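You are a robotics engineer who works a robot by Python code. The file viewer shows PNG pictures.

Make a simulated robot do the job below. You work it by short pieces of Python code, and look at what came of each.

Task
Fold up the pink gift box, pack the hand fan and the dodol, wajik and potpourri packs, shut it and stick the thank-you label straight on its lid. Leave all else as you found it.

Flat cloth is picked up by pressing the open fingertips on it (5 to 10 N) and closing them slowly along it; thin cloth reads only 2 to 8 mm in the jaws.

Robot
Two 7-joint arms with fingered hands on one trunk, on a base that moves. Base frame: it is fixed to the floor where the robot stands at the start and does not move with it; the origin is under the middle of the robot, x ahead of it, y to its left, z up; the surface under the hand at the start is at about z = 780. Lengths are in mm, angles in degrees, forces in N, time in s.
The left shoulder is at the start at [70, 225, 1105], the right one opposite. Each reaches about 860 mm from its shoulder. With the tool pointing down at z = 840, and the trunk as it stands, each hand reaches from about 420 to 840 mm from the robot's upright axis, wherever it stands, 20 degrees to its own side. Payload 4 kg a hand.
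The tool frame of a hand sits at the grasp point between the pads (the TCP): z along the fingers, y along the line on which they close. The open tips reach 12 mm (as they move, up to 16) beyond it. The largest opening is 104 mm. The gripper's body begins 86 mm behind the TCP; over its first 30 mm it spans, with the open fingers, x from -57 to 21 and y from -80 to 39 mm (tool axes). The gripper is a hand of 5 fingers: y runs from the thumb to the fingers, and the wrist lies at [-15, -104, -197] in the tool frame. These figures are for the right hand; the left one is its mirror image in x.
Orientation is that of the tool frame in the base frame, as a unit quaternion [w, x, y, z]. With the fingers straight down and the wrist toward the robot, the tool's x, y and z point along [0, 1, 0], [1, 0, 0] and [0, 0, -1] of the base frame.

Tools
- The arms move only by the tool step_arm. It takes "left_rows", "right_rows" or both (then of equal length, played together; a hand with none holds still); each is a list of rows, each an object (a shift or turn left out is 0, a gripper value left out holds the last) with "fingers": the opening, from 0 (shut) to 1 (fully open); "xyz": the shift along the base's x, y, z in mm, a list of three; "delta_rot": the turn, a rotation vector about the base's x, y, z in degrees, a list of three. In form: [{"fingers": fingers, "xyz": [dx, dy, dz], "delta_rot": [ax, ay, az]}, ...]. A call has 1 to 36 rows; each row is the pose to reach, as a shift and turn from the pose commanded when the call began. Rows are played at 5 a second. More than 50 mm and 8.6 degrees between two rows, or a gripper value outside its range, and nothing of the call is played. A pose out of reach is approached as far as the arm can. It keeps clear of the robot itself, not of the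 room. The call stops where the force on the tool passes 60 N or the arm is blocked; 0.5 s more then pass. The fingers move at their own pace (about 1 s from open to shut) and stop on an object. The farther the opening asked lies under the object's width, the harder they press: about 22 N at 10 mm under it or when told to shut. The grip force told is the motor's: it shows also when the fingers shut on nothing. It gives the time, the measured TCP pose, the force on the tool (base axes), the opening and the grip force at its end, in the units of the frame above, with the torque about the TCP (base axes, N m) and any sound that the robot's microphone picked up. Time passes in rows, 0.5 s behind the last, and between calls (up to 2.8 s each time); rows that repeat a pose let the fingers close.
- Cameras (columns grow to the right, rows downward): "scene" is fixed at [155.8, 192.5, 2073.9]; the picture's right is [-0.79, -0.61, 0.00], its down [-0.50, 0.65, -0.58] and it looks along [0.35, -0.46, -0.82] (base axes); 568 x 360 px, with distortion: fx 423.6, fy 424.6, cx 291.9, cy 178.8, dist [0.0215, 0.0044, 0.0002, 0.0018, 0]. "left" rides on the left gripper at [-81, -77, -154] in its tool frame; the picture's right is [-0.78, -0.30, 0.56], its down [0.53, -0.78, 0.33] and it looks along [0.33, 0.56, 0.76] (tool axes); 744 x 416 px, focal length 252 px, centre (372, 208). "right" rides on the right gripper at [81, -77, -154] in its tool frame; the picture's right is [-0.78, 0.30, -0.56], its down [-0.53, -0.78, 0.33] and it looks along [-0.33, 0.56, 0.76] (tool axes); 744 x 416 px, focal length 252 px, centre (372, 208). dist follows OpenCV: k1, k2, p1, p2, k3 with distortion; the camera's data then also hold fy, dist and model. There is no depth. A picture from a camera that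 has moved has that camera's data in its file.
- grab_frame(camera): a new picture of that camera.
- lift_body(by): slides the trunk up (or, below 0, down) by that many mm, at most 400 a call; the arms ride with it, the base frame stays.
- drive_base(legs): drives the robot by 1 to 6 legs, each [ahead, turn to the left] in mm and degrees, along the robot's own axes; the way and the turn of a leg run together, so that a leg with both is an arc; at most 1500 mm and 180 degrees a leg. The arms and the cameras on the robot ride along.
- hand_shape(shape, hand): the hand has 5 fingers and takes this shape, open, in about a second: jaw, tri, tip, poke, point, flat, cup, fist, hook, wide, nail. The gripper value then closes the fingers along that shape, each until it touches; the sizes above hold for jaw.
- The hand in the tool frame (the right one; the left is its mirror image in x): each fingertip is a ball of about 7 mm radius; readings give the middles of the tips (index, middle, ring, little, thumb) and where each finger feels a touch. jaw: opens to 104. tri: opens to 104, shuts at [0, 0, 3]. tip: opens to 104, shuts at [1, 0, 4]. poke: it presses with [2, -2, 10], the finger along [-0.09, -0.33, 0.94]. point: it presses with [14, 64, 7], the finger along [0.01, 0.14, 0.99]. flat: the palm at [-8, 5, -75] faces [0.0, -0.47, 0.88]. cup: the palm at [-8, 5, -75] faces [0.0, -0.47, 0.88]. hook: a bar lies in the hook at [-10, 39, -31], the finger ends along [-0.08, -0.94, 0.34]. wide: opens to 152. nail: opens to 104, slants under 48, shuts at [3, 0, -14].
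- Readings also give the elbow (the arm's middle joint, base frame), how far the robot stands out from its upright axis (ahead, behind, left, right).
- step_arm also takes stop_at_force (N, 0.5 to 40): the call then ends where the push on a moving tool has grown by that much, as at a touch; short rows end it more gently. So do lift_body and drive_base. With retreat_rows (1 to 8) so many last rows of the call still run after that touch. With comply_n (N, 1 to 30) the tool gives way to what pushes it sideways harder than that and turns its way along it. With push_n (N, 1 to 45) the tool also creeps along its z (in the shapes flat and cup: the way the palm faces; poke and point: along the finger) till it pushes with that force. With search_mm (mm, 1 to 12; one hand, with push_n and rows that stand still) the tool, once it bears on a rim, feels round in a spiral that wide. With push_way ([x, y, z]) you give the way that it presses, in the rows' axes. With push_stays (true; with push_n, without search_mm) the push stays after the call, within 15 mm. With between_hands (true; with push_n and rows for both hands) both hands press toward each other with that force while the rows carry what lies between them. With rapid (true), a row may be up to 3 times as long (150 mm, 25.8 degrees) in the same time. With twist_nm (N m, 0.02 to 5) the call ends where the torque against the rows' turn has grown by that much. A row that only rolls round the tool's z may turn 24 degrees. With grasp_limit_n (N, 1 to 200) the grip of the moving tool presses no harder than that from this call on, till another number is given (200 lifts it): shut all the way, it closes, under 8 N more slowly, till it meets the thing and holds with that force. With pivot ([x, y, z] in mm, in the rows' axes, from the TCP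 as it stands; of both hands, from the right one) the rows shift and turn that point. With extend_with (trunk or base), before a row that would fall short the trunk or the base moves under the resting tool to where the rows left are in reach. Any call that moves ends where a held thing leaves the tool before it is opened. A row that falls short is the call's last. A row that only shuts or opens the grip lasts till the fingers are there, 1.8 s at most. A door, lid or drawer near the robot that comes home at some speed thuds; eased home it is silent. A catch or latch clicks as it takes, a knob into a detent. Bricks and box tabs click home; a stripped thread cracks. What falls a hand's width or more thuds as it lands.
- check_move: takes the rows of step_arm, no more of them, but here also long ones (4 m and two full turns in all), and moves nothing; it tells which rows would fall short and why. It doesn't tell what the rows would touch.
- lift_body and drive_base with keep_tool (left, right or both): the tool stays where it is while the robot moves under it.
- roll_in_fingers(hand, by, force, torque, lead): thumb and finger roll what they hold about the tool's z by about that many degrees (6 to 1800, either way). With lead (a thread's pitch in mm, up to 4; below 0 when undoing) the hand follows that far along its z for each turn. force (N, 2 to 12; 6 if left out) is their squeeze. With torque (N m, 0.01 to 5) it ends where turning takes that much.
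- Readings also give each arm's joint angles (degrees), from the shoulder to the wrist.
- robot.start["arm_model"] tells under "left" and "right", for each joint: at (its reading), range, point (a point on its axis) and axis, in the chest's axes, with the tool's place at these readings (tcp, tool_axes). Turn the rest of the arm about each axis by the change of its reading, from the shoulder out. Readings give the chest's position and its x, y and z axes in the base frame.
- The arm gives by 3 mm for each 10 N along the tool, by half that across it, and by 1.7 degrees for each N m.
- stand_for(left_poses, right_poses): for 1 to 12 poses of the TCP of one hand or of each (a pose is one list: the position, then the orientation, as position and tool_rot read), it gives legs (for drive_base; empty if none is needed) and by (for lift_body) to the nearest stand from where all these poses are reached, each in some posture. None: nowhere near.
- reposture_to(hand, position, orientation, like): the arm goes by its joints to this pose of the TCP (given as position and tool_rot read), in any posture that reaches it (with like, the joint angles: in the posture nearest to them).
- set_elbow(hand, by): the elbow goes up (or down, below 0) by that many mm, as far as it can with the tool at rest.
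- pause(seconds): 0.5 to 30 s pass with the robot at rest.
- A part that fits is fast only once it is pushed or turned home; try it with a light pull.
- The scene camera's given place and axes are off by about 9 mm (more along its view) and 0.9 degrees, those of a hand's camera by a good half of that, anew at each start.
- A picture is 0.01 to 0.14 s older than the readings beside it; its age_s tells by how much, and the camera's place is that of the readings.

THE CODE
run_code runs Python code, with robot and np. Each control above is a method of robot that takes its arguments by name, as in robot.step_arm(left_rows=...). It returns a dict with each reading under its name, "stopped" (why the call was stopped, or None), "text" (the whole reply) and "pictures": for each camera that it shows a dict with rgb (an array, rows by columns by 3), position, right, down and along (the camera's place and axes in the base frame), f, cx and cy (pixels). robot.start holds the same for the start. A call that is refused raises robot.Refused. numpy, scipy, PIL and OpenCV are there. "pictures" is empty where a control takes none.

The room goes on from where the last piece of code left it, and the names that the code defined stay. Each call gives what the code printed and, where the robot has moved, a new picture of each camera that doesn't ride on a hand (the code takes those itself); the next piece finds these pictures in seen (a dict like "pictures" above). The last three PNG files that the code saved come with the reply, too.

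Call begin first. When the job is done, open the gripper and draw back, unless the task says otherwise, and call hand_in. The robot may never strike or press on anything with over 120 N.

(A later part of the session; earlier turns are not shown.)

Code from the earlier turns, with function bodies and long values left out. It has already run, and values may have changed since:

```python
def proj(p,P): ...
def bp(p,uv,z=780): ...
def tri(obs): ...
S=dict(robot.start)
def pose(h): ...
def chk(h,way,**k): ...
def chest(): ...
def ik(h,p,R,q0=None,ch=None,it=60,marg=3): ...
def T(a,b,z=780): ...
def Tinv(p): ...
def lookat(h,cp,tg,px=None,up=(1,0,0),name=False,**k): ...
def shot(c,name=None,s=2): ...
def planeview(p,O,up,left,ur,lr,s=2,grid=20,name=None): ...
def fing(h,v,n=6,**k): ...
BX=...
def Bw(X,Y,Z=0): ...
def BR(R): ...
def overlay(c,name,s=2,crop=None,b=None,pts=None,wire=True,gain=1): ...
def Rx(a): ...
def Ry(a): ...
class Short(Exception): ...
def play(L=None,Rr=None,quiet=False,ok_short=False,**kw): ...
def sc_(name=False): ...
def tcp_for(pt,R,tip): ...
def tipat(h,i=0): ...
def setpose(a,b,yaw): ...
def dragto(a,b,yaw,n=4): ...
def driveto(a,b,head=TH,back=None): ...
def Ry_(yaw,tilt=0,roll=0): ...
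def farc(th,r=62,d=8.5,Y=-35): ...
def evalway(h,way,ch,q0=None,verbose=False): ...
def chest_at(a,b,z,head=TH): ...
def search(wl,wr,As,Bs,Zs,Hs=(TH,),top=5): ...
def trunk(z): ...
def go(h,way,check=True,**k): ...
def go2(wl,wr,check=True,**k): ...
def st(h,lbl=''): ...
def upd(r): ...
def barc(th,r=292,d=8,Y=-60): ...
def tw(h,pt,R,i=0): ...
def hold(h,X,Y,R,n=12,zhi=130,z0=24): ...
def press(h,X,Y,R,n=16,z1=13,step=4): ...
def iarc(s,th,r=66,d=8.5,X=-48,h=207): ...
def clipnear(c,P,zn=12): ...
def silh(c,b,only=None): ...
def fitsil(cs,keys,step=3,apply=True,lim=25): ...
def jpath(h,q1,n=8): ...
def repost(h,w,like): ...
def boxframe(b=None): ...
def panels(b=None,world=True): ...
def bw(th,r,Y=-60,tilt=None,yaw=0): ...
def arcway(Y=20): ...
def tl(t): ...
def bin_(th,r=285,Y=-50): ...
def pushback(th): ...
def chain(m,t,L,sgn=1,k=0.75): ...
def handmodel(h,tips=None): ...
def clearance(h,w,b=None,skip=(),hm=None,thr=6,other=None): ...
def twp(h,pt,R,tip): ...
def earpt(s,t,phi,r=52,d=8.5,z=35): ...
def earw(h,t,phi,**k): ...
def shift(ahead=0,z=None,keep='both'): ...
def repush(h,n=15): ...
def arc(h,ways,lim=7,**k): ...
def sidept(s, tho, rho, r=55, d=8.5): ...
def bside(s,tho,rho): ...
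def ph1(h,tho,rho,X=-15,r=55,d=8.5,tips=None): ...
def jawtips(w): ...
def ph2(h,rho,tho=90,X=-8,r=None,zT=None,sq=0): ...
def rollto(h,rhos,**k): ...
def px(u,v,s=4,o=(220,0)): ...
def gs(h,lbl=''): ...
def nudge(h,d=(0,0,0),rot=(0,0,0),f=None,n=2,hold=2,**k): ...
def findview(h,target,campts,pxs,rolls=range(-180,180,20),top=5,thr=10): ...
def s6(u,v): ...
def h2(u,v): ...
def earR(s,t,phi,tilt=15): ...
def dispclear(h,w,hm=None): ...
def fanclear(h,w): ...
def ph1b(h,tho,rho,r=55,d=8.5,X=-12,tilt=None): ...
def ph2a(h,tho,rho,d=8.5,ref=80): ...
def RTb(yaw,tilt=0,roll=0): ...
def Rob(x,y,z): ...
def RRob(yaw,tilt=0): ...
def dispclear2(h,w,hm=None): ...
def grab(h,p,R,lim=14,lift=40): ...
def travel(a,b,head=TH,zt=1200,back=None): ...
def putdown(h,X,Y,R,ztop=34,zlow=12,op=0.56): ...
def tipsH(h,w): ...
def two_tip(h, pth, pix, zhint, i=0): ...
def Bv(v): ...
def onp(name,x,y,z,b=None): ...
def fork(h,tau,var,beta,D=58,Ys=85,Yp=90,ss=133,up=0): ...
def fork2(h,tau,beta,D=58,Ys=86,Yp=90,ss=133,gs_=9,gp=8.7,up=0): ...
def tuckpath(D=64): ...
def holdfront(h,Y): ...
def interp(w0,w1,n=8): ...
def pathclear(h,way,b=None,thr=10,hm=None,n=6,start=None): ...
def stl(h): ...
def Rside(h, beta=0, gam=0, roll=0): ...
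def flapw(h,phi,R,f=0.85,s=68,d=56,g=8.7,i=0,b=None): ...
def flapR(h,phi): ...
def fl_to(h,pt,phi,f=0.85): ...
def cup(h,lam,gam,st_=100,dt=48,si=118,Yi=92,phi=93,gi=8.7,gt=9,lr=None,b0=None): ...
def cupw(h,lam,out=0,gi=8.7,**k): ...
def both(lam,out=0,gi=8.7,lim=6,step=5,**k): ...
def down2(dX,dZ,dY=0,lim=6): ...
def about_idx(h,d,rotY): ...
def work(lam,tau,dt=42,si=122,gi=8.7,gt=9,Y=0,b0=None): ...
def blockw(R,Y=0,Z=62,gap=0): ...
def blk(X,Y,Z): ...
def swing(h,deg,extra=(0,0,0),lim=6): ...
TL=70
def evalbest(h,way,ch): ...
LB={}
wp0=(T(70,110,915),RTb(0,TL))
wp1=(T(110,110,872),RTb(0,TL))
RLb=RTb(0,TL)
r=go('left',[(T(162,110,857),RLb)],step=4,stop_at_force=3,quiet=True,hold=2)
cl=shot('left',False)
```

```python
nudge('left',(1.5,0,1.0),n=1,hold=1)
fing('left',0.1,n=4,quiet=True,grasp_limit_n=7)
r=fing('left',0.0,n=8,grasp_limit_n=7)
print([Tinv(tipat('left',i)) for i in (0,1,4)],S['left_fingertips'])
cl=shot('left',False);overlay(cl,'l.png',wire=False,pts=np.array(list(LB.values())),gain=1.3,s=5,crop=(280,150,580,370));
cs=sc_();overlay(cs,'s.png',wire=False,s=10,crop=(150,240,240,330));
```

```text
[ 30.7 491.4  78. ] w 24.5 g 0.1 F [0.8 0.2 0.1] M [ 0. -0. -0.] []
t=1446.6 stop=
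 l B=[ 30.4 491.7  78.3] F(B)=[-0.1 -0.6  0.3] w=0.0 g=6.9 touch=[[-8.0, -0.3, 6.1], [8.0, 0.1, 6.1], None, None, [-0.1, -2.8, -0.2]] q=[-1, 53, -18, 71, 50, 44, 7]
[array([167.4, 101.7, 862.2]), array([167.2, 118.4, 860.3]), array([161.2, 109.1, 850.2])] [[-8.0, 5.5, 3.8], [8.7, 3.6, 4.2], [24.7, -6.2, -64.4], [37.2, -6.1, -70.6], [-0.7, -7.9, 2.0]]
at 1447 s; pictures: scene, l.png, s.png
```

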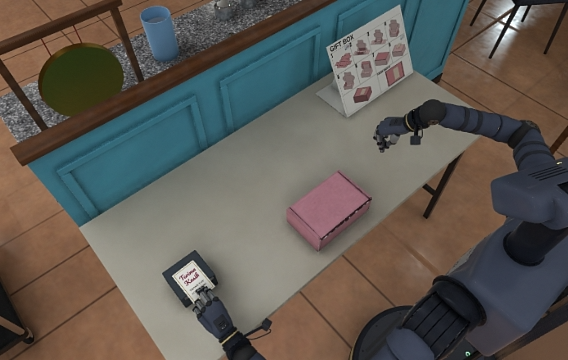

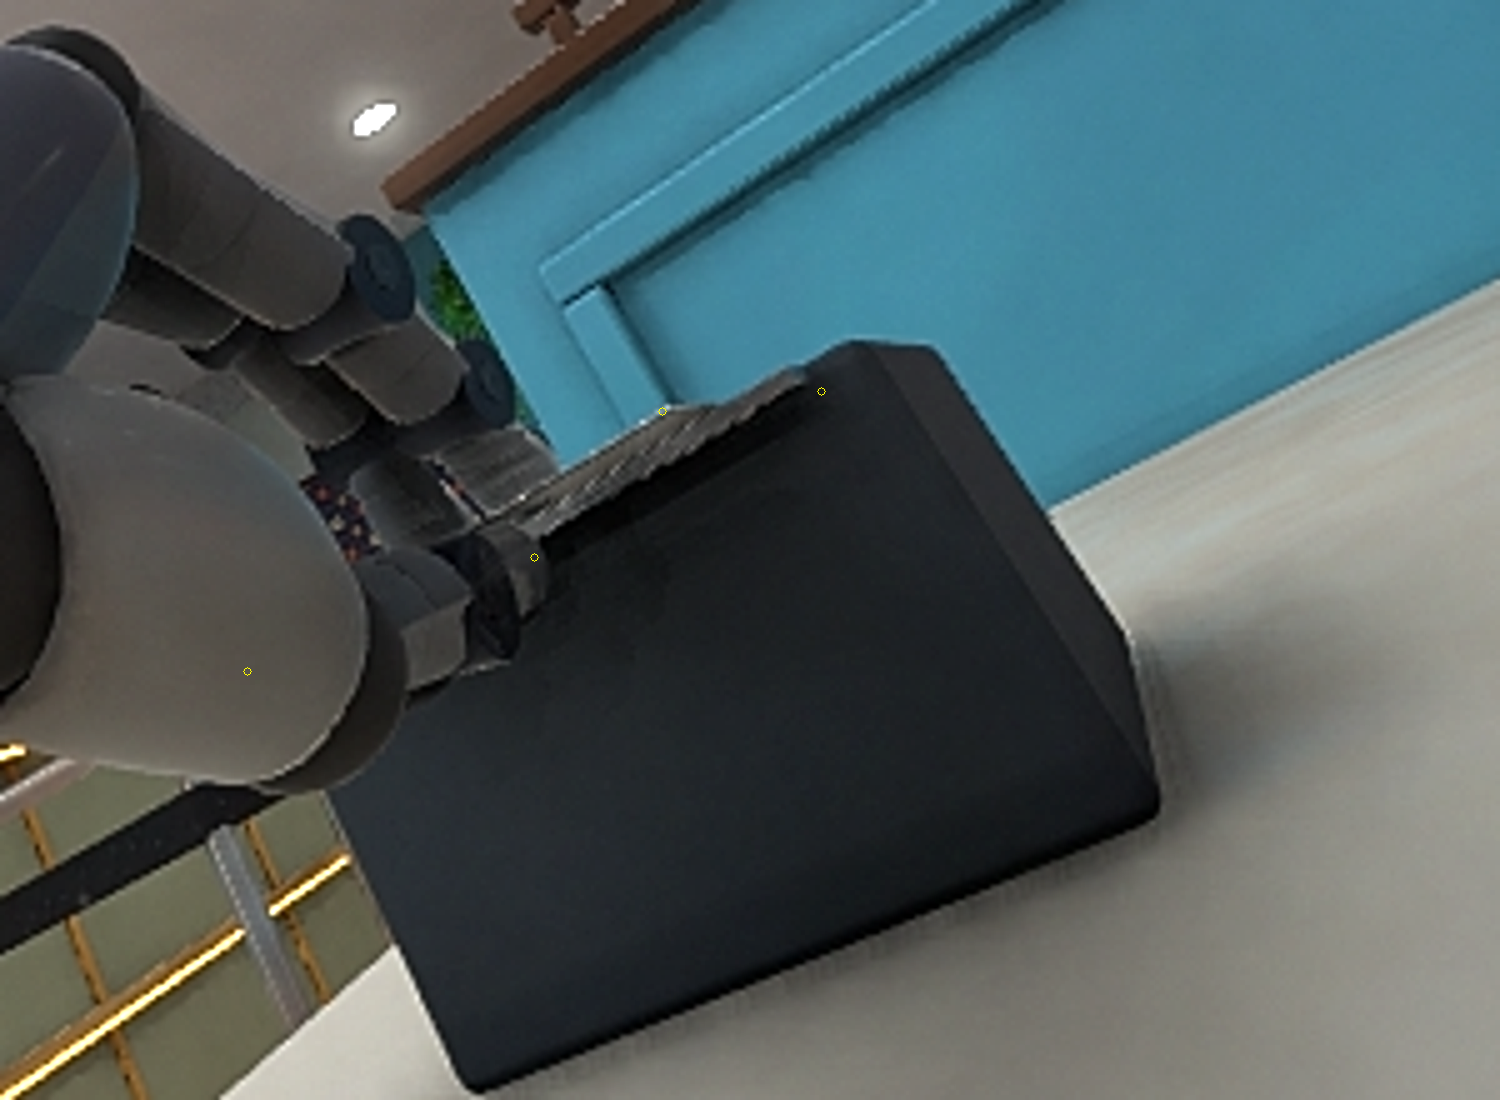

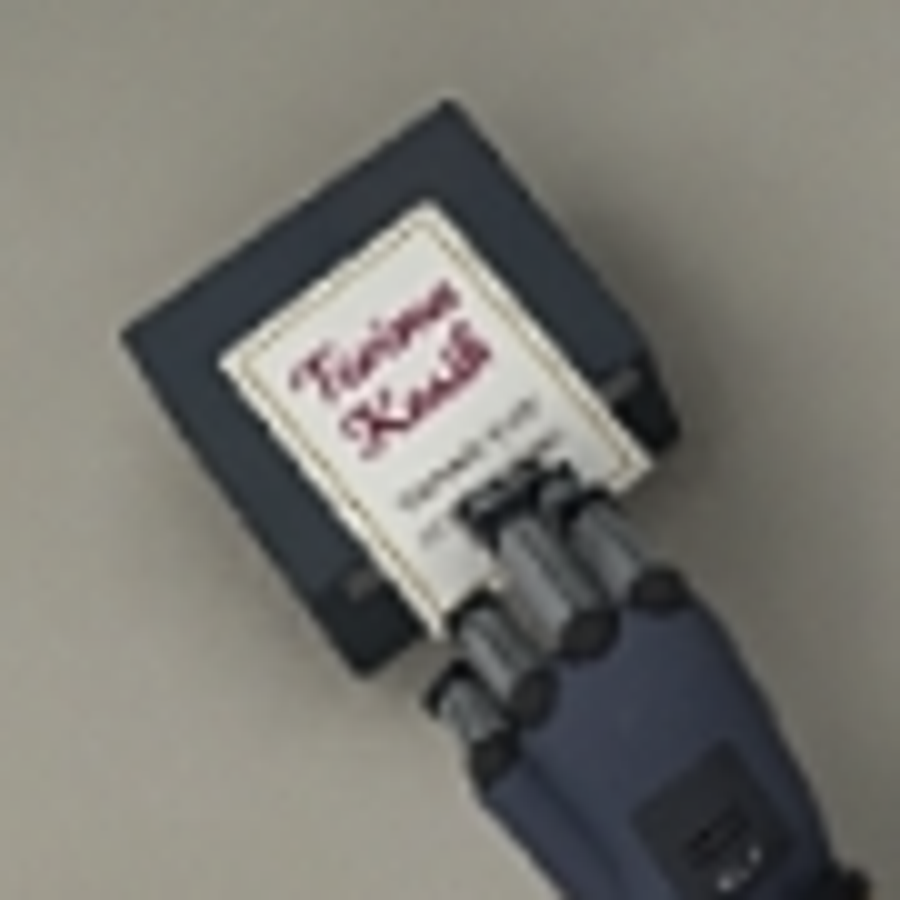

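```python
for i in range(4):
    r=nudge('left',(-0.5,0,3),n=2,hold=1,f=0,stop_at_force=7)
    print(S.get('left_touch'),r['stopped'])
    if r['stopped']: break
cl=shot('left',False);overlay(cl,'l.png',wire=False,pts=np.array(list(LB.values())),gain=1.3,s=5,crop=(280,150,580,370));
cs=sc_();overlay(cs,'s.png',wire=False,s=10,crop=(150,240,240,330));
```

```text
[ 31.1 492.   80.6] w 0.0 g 6.0 F [0.4 0.3 0.2] M [-0. -0. -0.] []
[[-7.9, 0.6, 5.4], [8.5, -0.8, 4.9], None, None, [0.2, -3.7, -0.4]] None
 [ 31.5 492.   83.7] w 0.0 g 6.6 F [-0.7 -0.   0.7] M [-0. -0.  0.] []
[[-7.7, -0.5, 5.7], [7.3, -1.0, 4.8], None, None, [-0.3, -1.6, 0.9]] None
 [ 29.5 491.7  85.5] w 0.0 g 6.9 F [-0.5 -0.4  0.5] M [ 0.  0. -0.] []
[[-8.1, 0.1, 4.4], [7.4, -1.1, 5.1], None, None, [-0.4, -2.7, 0.9]] None
 [ 29.2 491.8  90.5] w 0.0 g 7.1 F [-0.2  0.2  0.9] M [-0. -0.  0.] []
[[-8.9, -0.1, 4.9], [7.8, -1.1, 4.6], None, None, [0.6, -1.8, 1.4]] None
at 1450 s; pictures: scene, l.png, s.png
```

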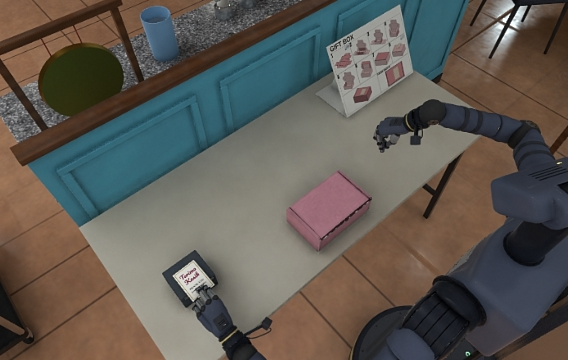

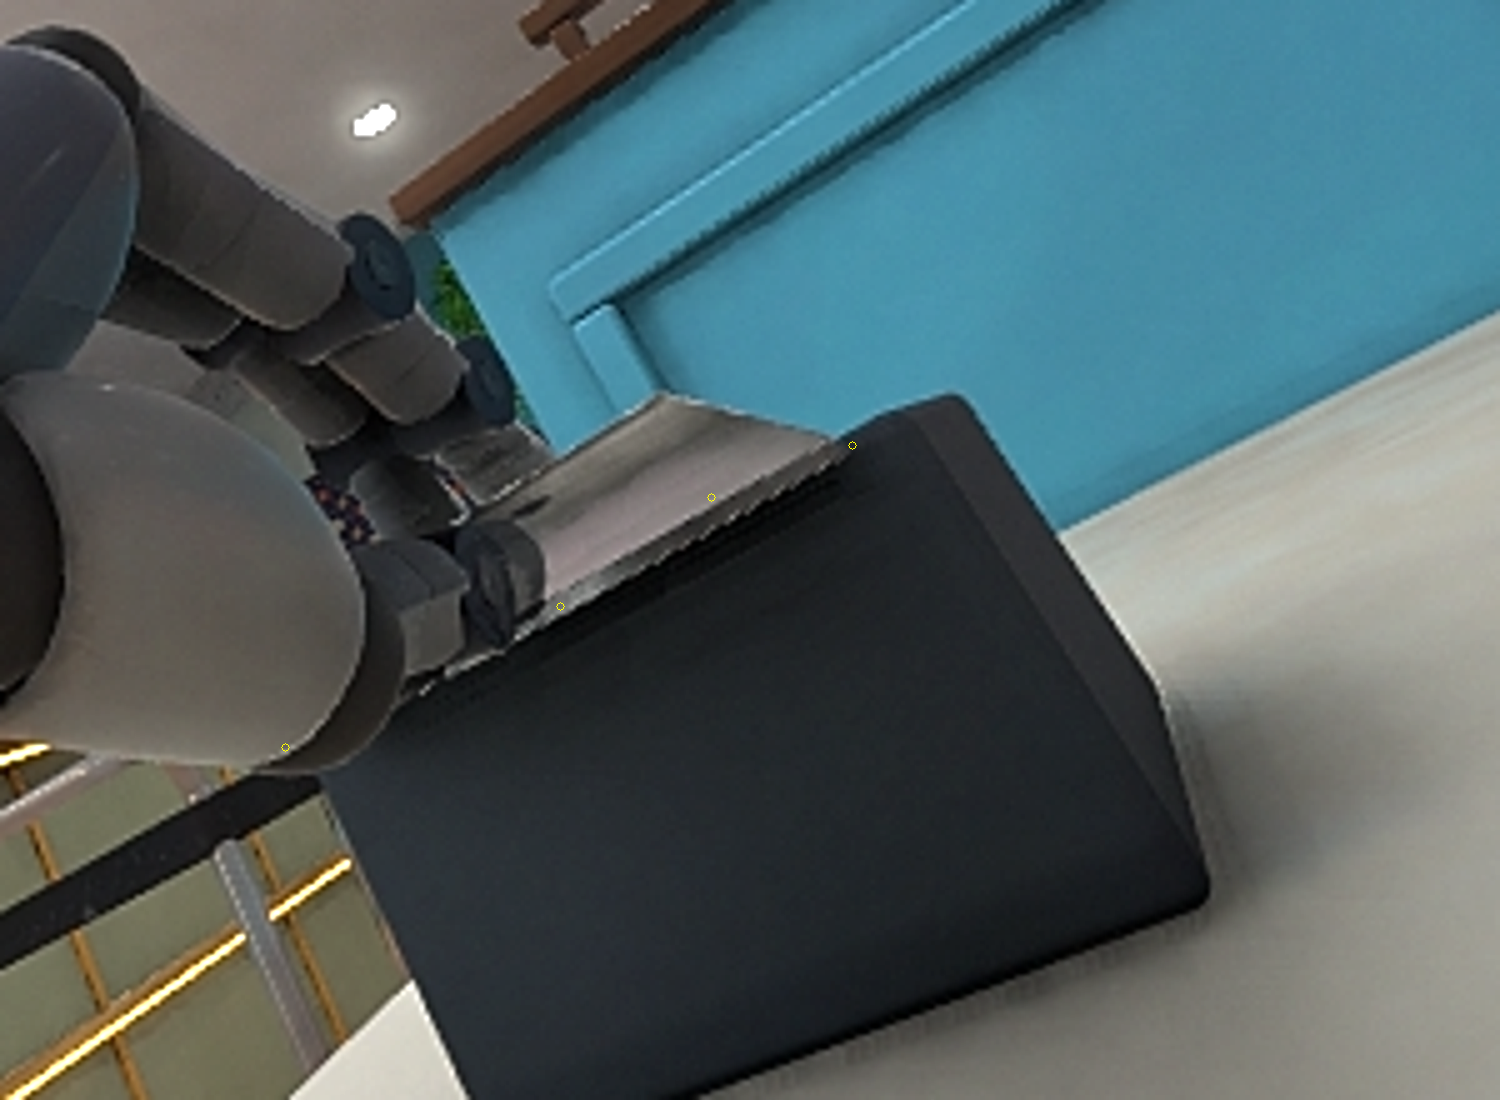

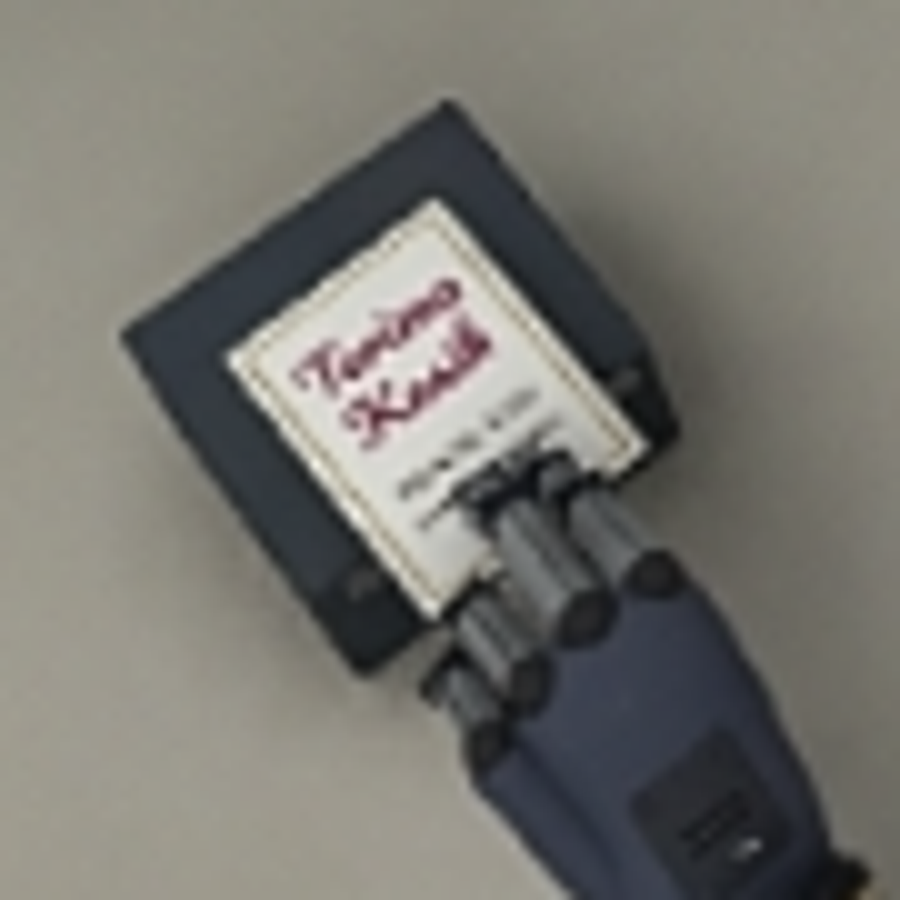

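```python
for z,tl in ((885,72),(900,76),(920,80)):
    r=go('left',[(T(162,110,z),RTb(0,tl),0)],step=4,ang=2,stop_at_force=4,quiet=True,hold=1);gs('left');print(S.get('left_touch'),r['stopped'])
    if r['stopped']: break
cl=shot('left',False);overlay(cl,'l.png',wire=False,pts=np.array(list(LB.values())),gain=1.3,s=4,crop=(280,150,640,416));
cs=sc_();overlay(cs,'s.png',wire=False,s=10,crop=(150,230,240,320));
```

```text
[ 32.5 491.8 104.7] w 0.0 g 6.7 F [0.4 0.3 0.4] M [0. 0. 0.] []
[[-7.0, 0.1, 4.2], [7.9, -0.5, 4.5], None, None, [0.1, -1.5, 2.0]] None
 [ 28.9 492.9 119.1] w 0.0 g 7.3 F [ 0.2 -0.8  0.6] M [-0. -0.  0.] []
[[-8.4, -0.1, 4.6], [8.2, -1.1, 4.2], None, None, [0.3, -1.4, 2.5]] None
 [ 30.7 491.4 139.1] w 0.0 g 6.9 F [-0.5  0.6  0.1] M [0. 0. 0.] []
[[-8.0, 0.4, 4.1], [7.6, -0.6, 4.4], None, None, [0.6, -0.7, 2.8]] None
at 1454 s; pictures: scene, l.png, s.png
```

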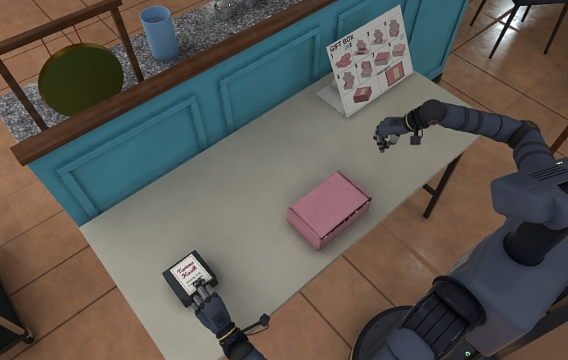

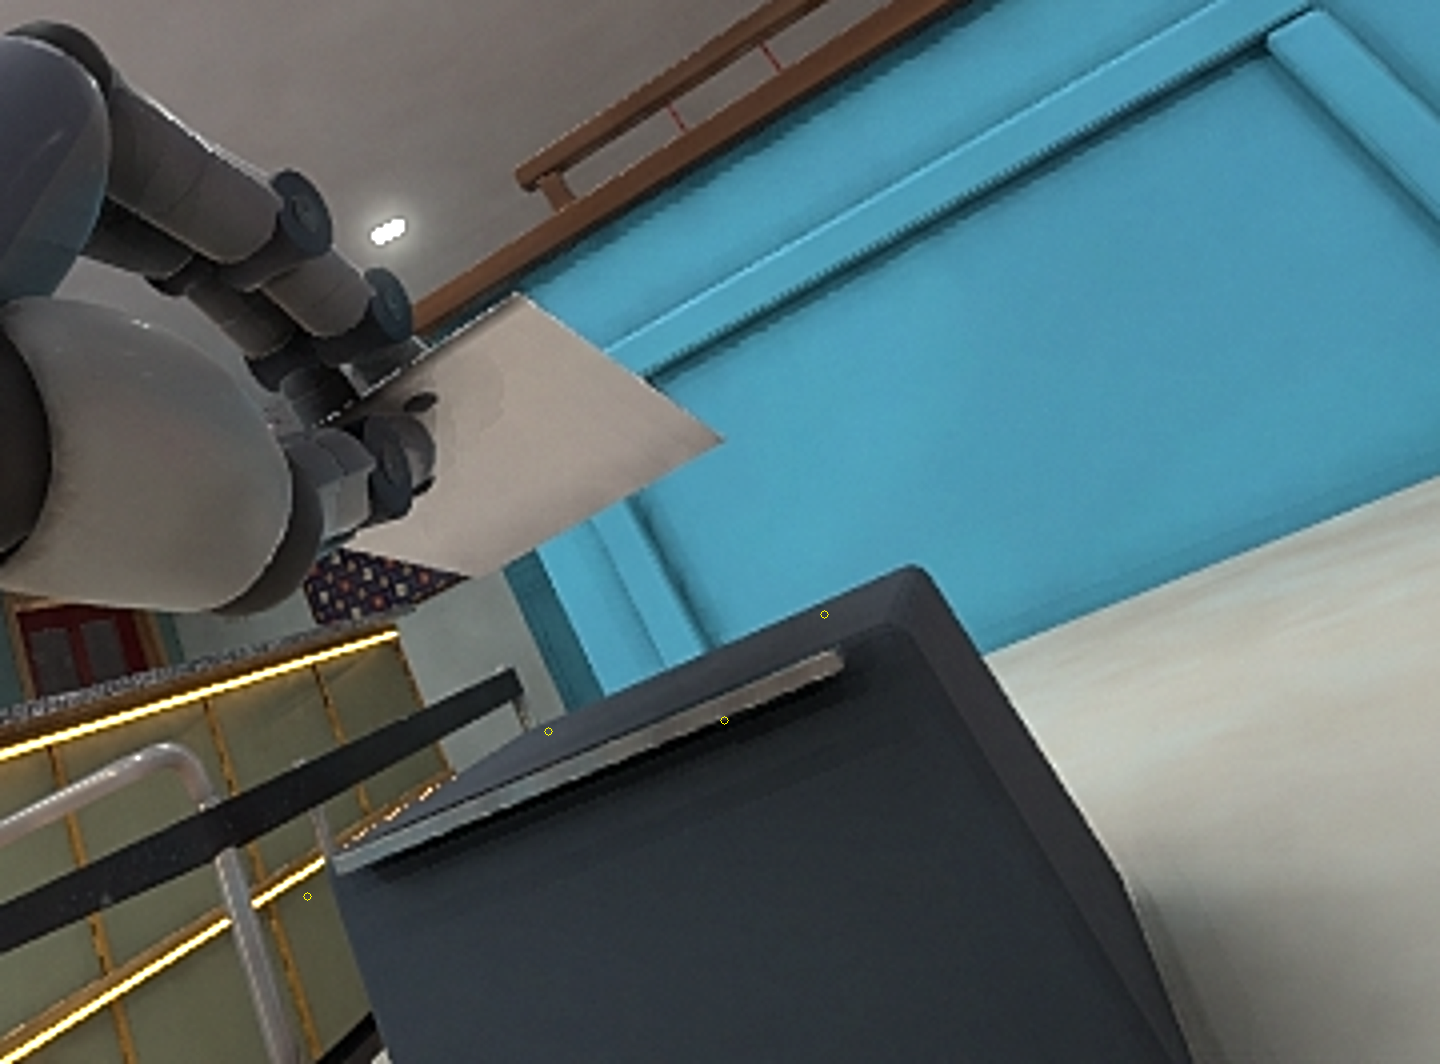

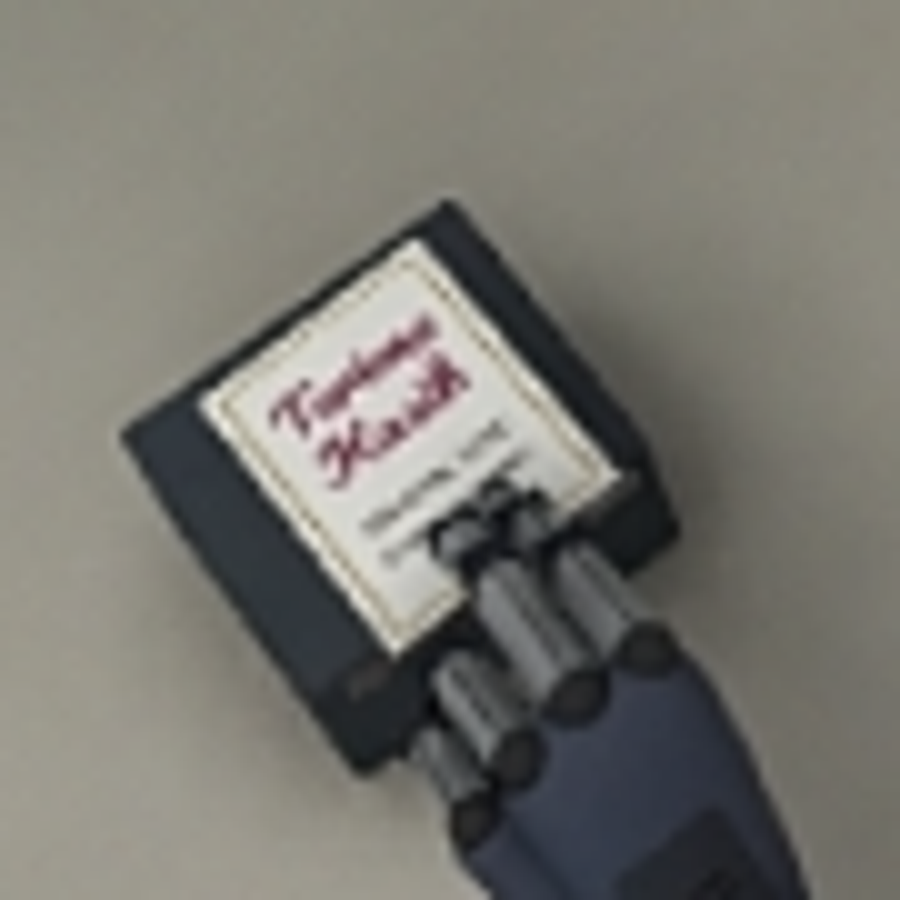

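```python
TL=80
way=[(T(150,100,960),RTb(0,TL),0),(T(110,-120,975),RTb(0,TL),0),(Bw(-42,0,180),Ry_(0,TL),0)]
print(evalway('left',interp(pose('left'),way[0],2)+interp(way[0],way[1],4)+interp(way[1],way[2],4)+[(Bw(-42,0,115),Ry_(0,TL)),(Bw(-90,0,120),Ry_(0,TL))],chest(),q0=S['left_joint angles'],verbose=True))
print(chk('left',way+[(Bw(-42,0,115),Ry_(0,TL)),(Bw(-90,0,120),Ry_(0,TL))])[:300])
print(pathclear('left',way,thr=15,hm=handmodel('left',jawtips(0))))
for tl in (70,75,80): print(tl,clearance('left',(Bw(-42,0,115),Ry_(0,tl)),hm=handmodel('left',jawtips(8)),thr=20))
```

```text
[ -5.9  56.4 -10.8  79.9  54.7  47.4   3.5] 0.0 [-473.8  477.   209.5]
[-10.   57.8  -6.6  85.3  57.9  45.1   0.2] 0.0 [-485.5  482.4  217.7]
[-13.8  53.   -3.6  95.8  61.1  40.7 -10.8] 0.3 [-502.8  467.5  197.9]
[-15.4  46.7  -2.8 104.4  63.2  36.3 -21.6] 0.2 [-515.6  444.2  172.2]
[-15.6  39.2  -3.9 111.4  64.6  32.1 -32.4] 0.1 [-524.8  412.4  143.9]
[-15.3  30.9  -6.6 116.7  65.1  28.5 -42.8] 0.1 [-531.4  372.6  117.1]
[-13.6  21.3 -12.6 118.5  63.2  26.8 -52.7] 0.2 [-529.9  320.9   91.6]
[-12.3  12.6 -19.6 117.5  59.7  27.3 -60.2] 0.2 [-526.9  270.4   76.4]
[-10.9   4.8 -26.7 114.1  55.4  29.8 -65.6] 0.1 [-521.9  223.8   69.5]
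[ -9.2  -2.3 -33.4 108.1  51.1  33.8 -69.2] 0.1 [-514.   180.6   68.8]
[ -6.6   2.1 -37.   96.6  47.9  45.1 -59.5] 0.3 [-499.5  205.    66.7]
[-13.5   4.  -39.4 102.8  46.   46.9 -61.4] 0.0 [-539.1  215.3   71.9]
(np.float64(20.70976416596807), np.float64(846.6705561426986))
every row is in reach
left fingertips at the last pose, as now bent (base frame): [[431.0, -483.0, 905.0], [434.0, -466.0, 904.0], [368.0, -438.0, 908.0], [366.0, -425.0, 907.0], [430.0, -475.0, 893.0]]
0
70 thb/lid:5 thbT/lid:5 thb/tuck:6 thbT/tuck:6 thb/F:7 thbT/F:13
75 thb/lid:3 thbT/lid:3 thb/tuck:3 thb/F:3 thbT/tuck:5 thbT/F:13
80 thb/F:-0 thb/tuck:0 thb/lid:0 thbT/lid:1 thbT/tuck:5 thbT/F:13
at 1454 s; pictures: scene
```

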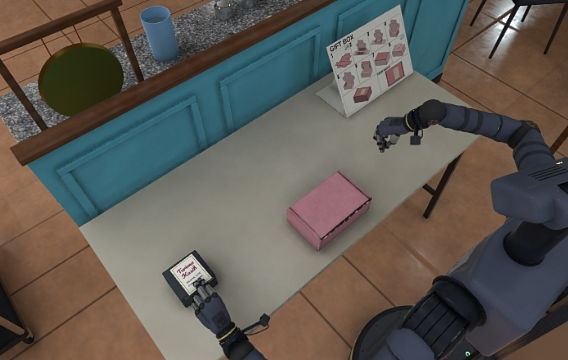

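```python
r=go('left',way,step=20,hold=2);print(S.get('left_touch'))
cl=shot('left',False);cr=shot('right',False);cs=sc_()
overlay(cl,'l.png',gain=1.3);overlay(cr,'r.png',gain=1.3);overlay(cs,'s.png',s=7,crop=(275,150,405,280));
```

```text
t=1460.3 stop=
 l B=[-42.6   1.7 178.9] F(B)=[-0.6 -0.3  0.2] w=0.0 g=6.9 touch=[[-9.4, 0.9, 3.5], [7.7, -1.0, 2.4], None, None, [-0.3, -1.3, 3.3]] q=[-2, 7, -43, 108, 67, 45, -79]
[[-9.4, 0.9, 3.5], [7.7, -1.0, 2.4], None, None, [-0.3, -1.3, 3.3]]
at 1460 s; pictures: scene, l.png, r.png, s.png
```

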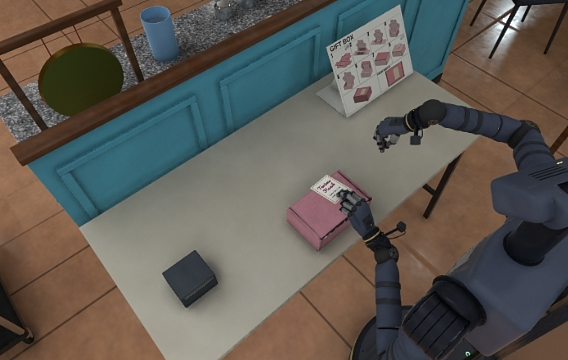

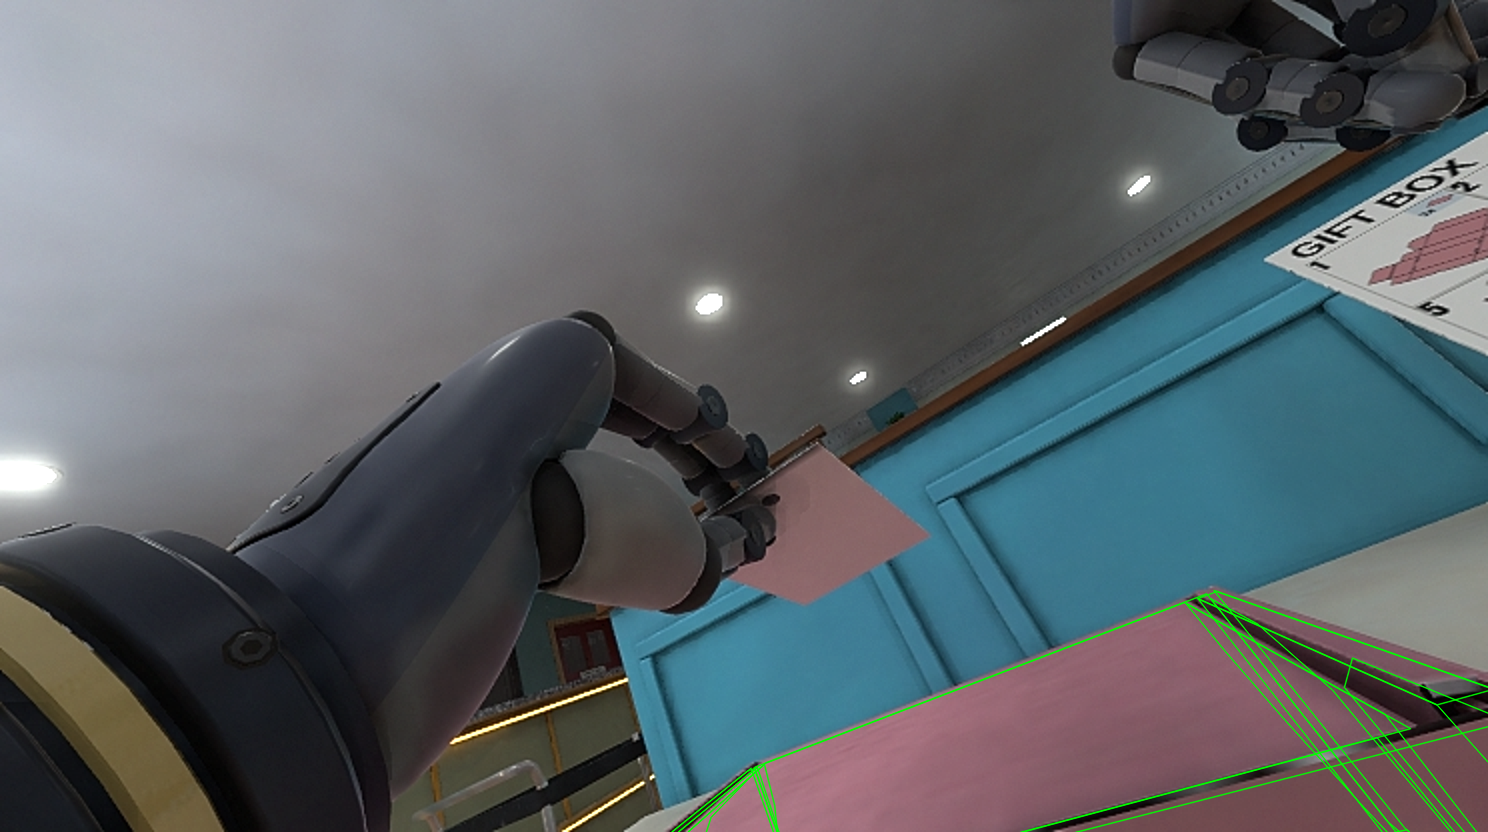

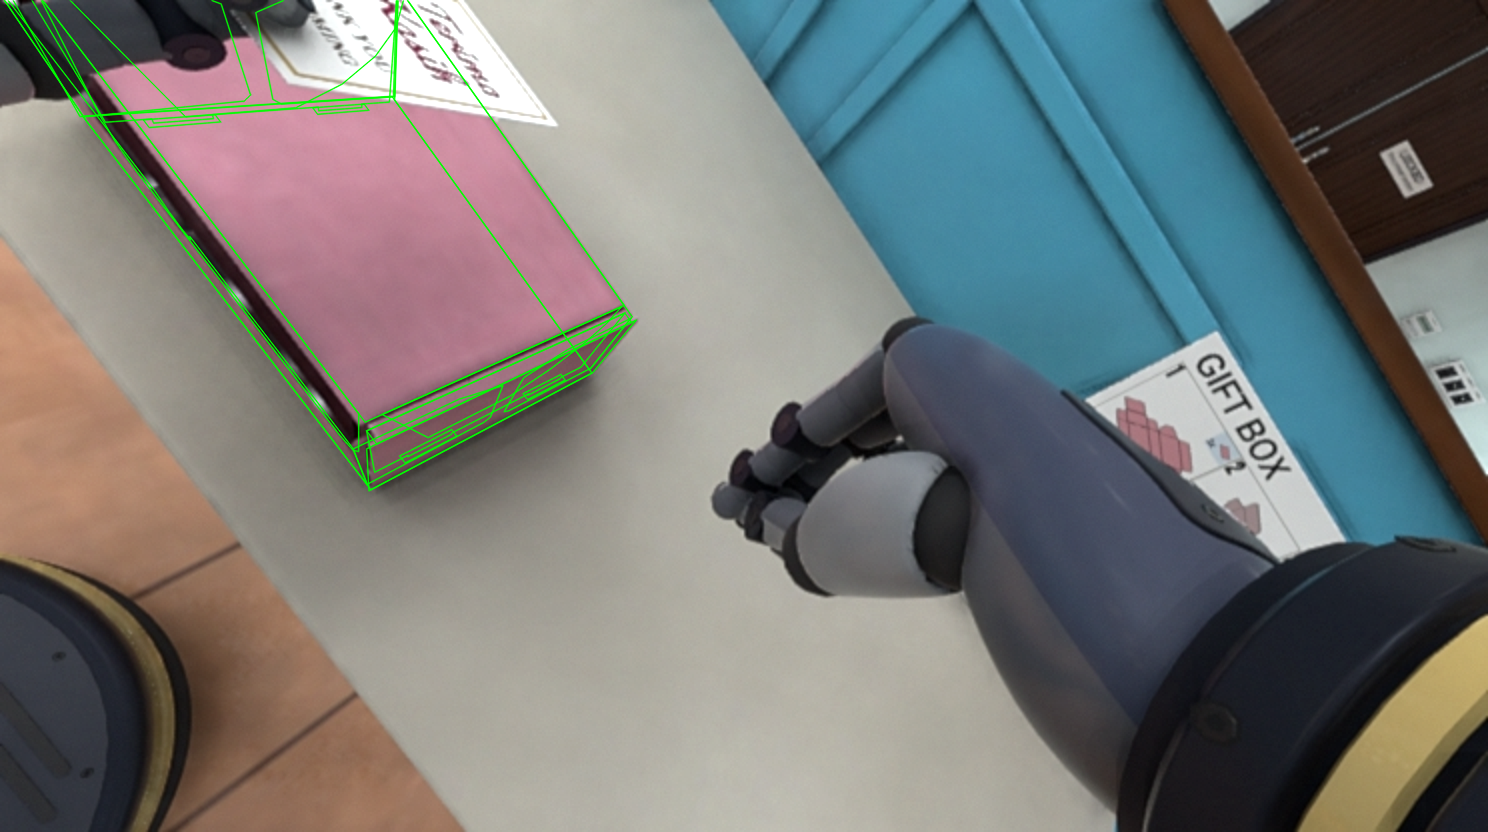

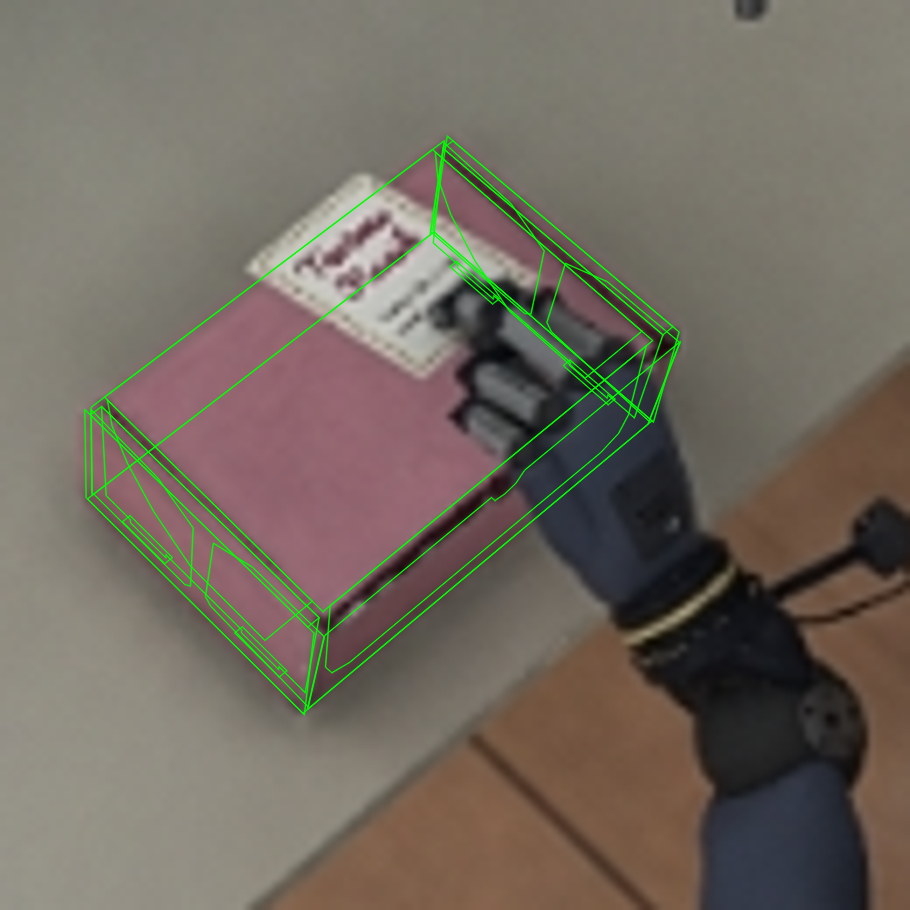

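```python
import datetime, inspect
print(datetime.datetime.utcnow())
print(BX)
print(pose('left'), pose('right'))
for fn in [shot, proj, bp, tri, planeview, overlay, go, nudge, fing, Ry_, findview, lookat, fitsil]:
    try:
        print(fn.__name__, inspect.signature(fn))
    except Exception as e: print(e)
cl=shot('left','L1'); cr=shot('right','R1'); cs=shot('scene','S1')
```

```text
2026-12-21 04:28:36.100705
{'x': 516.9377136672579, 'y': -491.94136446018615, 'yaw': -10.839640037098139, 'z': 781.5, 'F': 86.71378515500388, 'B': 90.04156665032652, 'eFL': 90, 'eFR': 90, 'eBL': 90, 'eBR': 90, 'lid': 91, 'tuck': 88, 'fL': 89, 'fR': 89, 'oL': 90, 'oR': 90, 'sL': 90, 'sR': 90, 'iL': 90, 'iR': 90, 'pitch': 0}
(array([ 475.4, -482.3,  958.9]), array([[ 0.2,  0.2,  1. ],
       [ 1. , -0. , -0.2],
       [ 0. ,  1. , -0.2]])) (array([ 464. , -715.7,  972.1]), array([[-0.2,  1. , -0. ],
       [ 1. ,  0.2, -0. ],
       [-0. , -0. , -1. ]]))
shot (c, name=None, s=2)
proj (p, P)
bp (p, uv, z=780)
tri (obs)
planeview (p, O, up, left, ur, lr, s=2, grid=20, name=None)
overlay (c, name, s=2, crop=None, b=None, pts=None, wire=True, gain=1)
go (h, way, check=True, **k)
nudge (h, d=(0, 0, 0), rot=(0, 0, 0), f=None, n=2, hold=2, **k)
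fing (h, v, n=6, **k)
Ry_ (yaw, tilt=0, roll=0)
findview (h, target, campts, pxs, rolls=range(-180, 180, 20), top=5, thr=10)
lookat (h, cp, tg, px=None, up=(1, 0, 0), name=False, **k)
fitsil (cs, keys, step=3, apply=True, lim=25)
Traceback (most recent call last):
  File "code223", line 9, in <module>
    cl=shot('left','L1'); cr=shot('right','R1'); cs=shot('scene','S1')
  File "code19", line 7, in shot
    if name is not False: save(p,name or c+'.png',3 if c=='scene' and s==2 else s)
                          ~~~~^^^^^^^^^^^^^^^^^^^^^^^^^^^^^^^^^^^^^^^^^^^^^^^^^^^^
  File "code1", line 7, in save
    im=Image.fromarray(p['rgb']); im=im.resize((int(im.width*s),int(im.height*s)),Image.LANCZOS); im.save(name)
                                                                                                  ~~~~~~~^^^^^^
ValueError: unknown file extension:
at 1460 s; pictures: none, as the robot has not moved
```

```python
cl=shot('left','L1.png'); cr=shot('right','R1.png'); cs=shot('scene','S1.png')
```

```text
at 1460 s; pictures: L1.png, R1.png, S1.png
```

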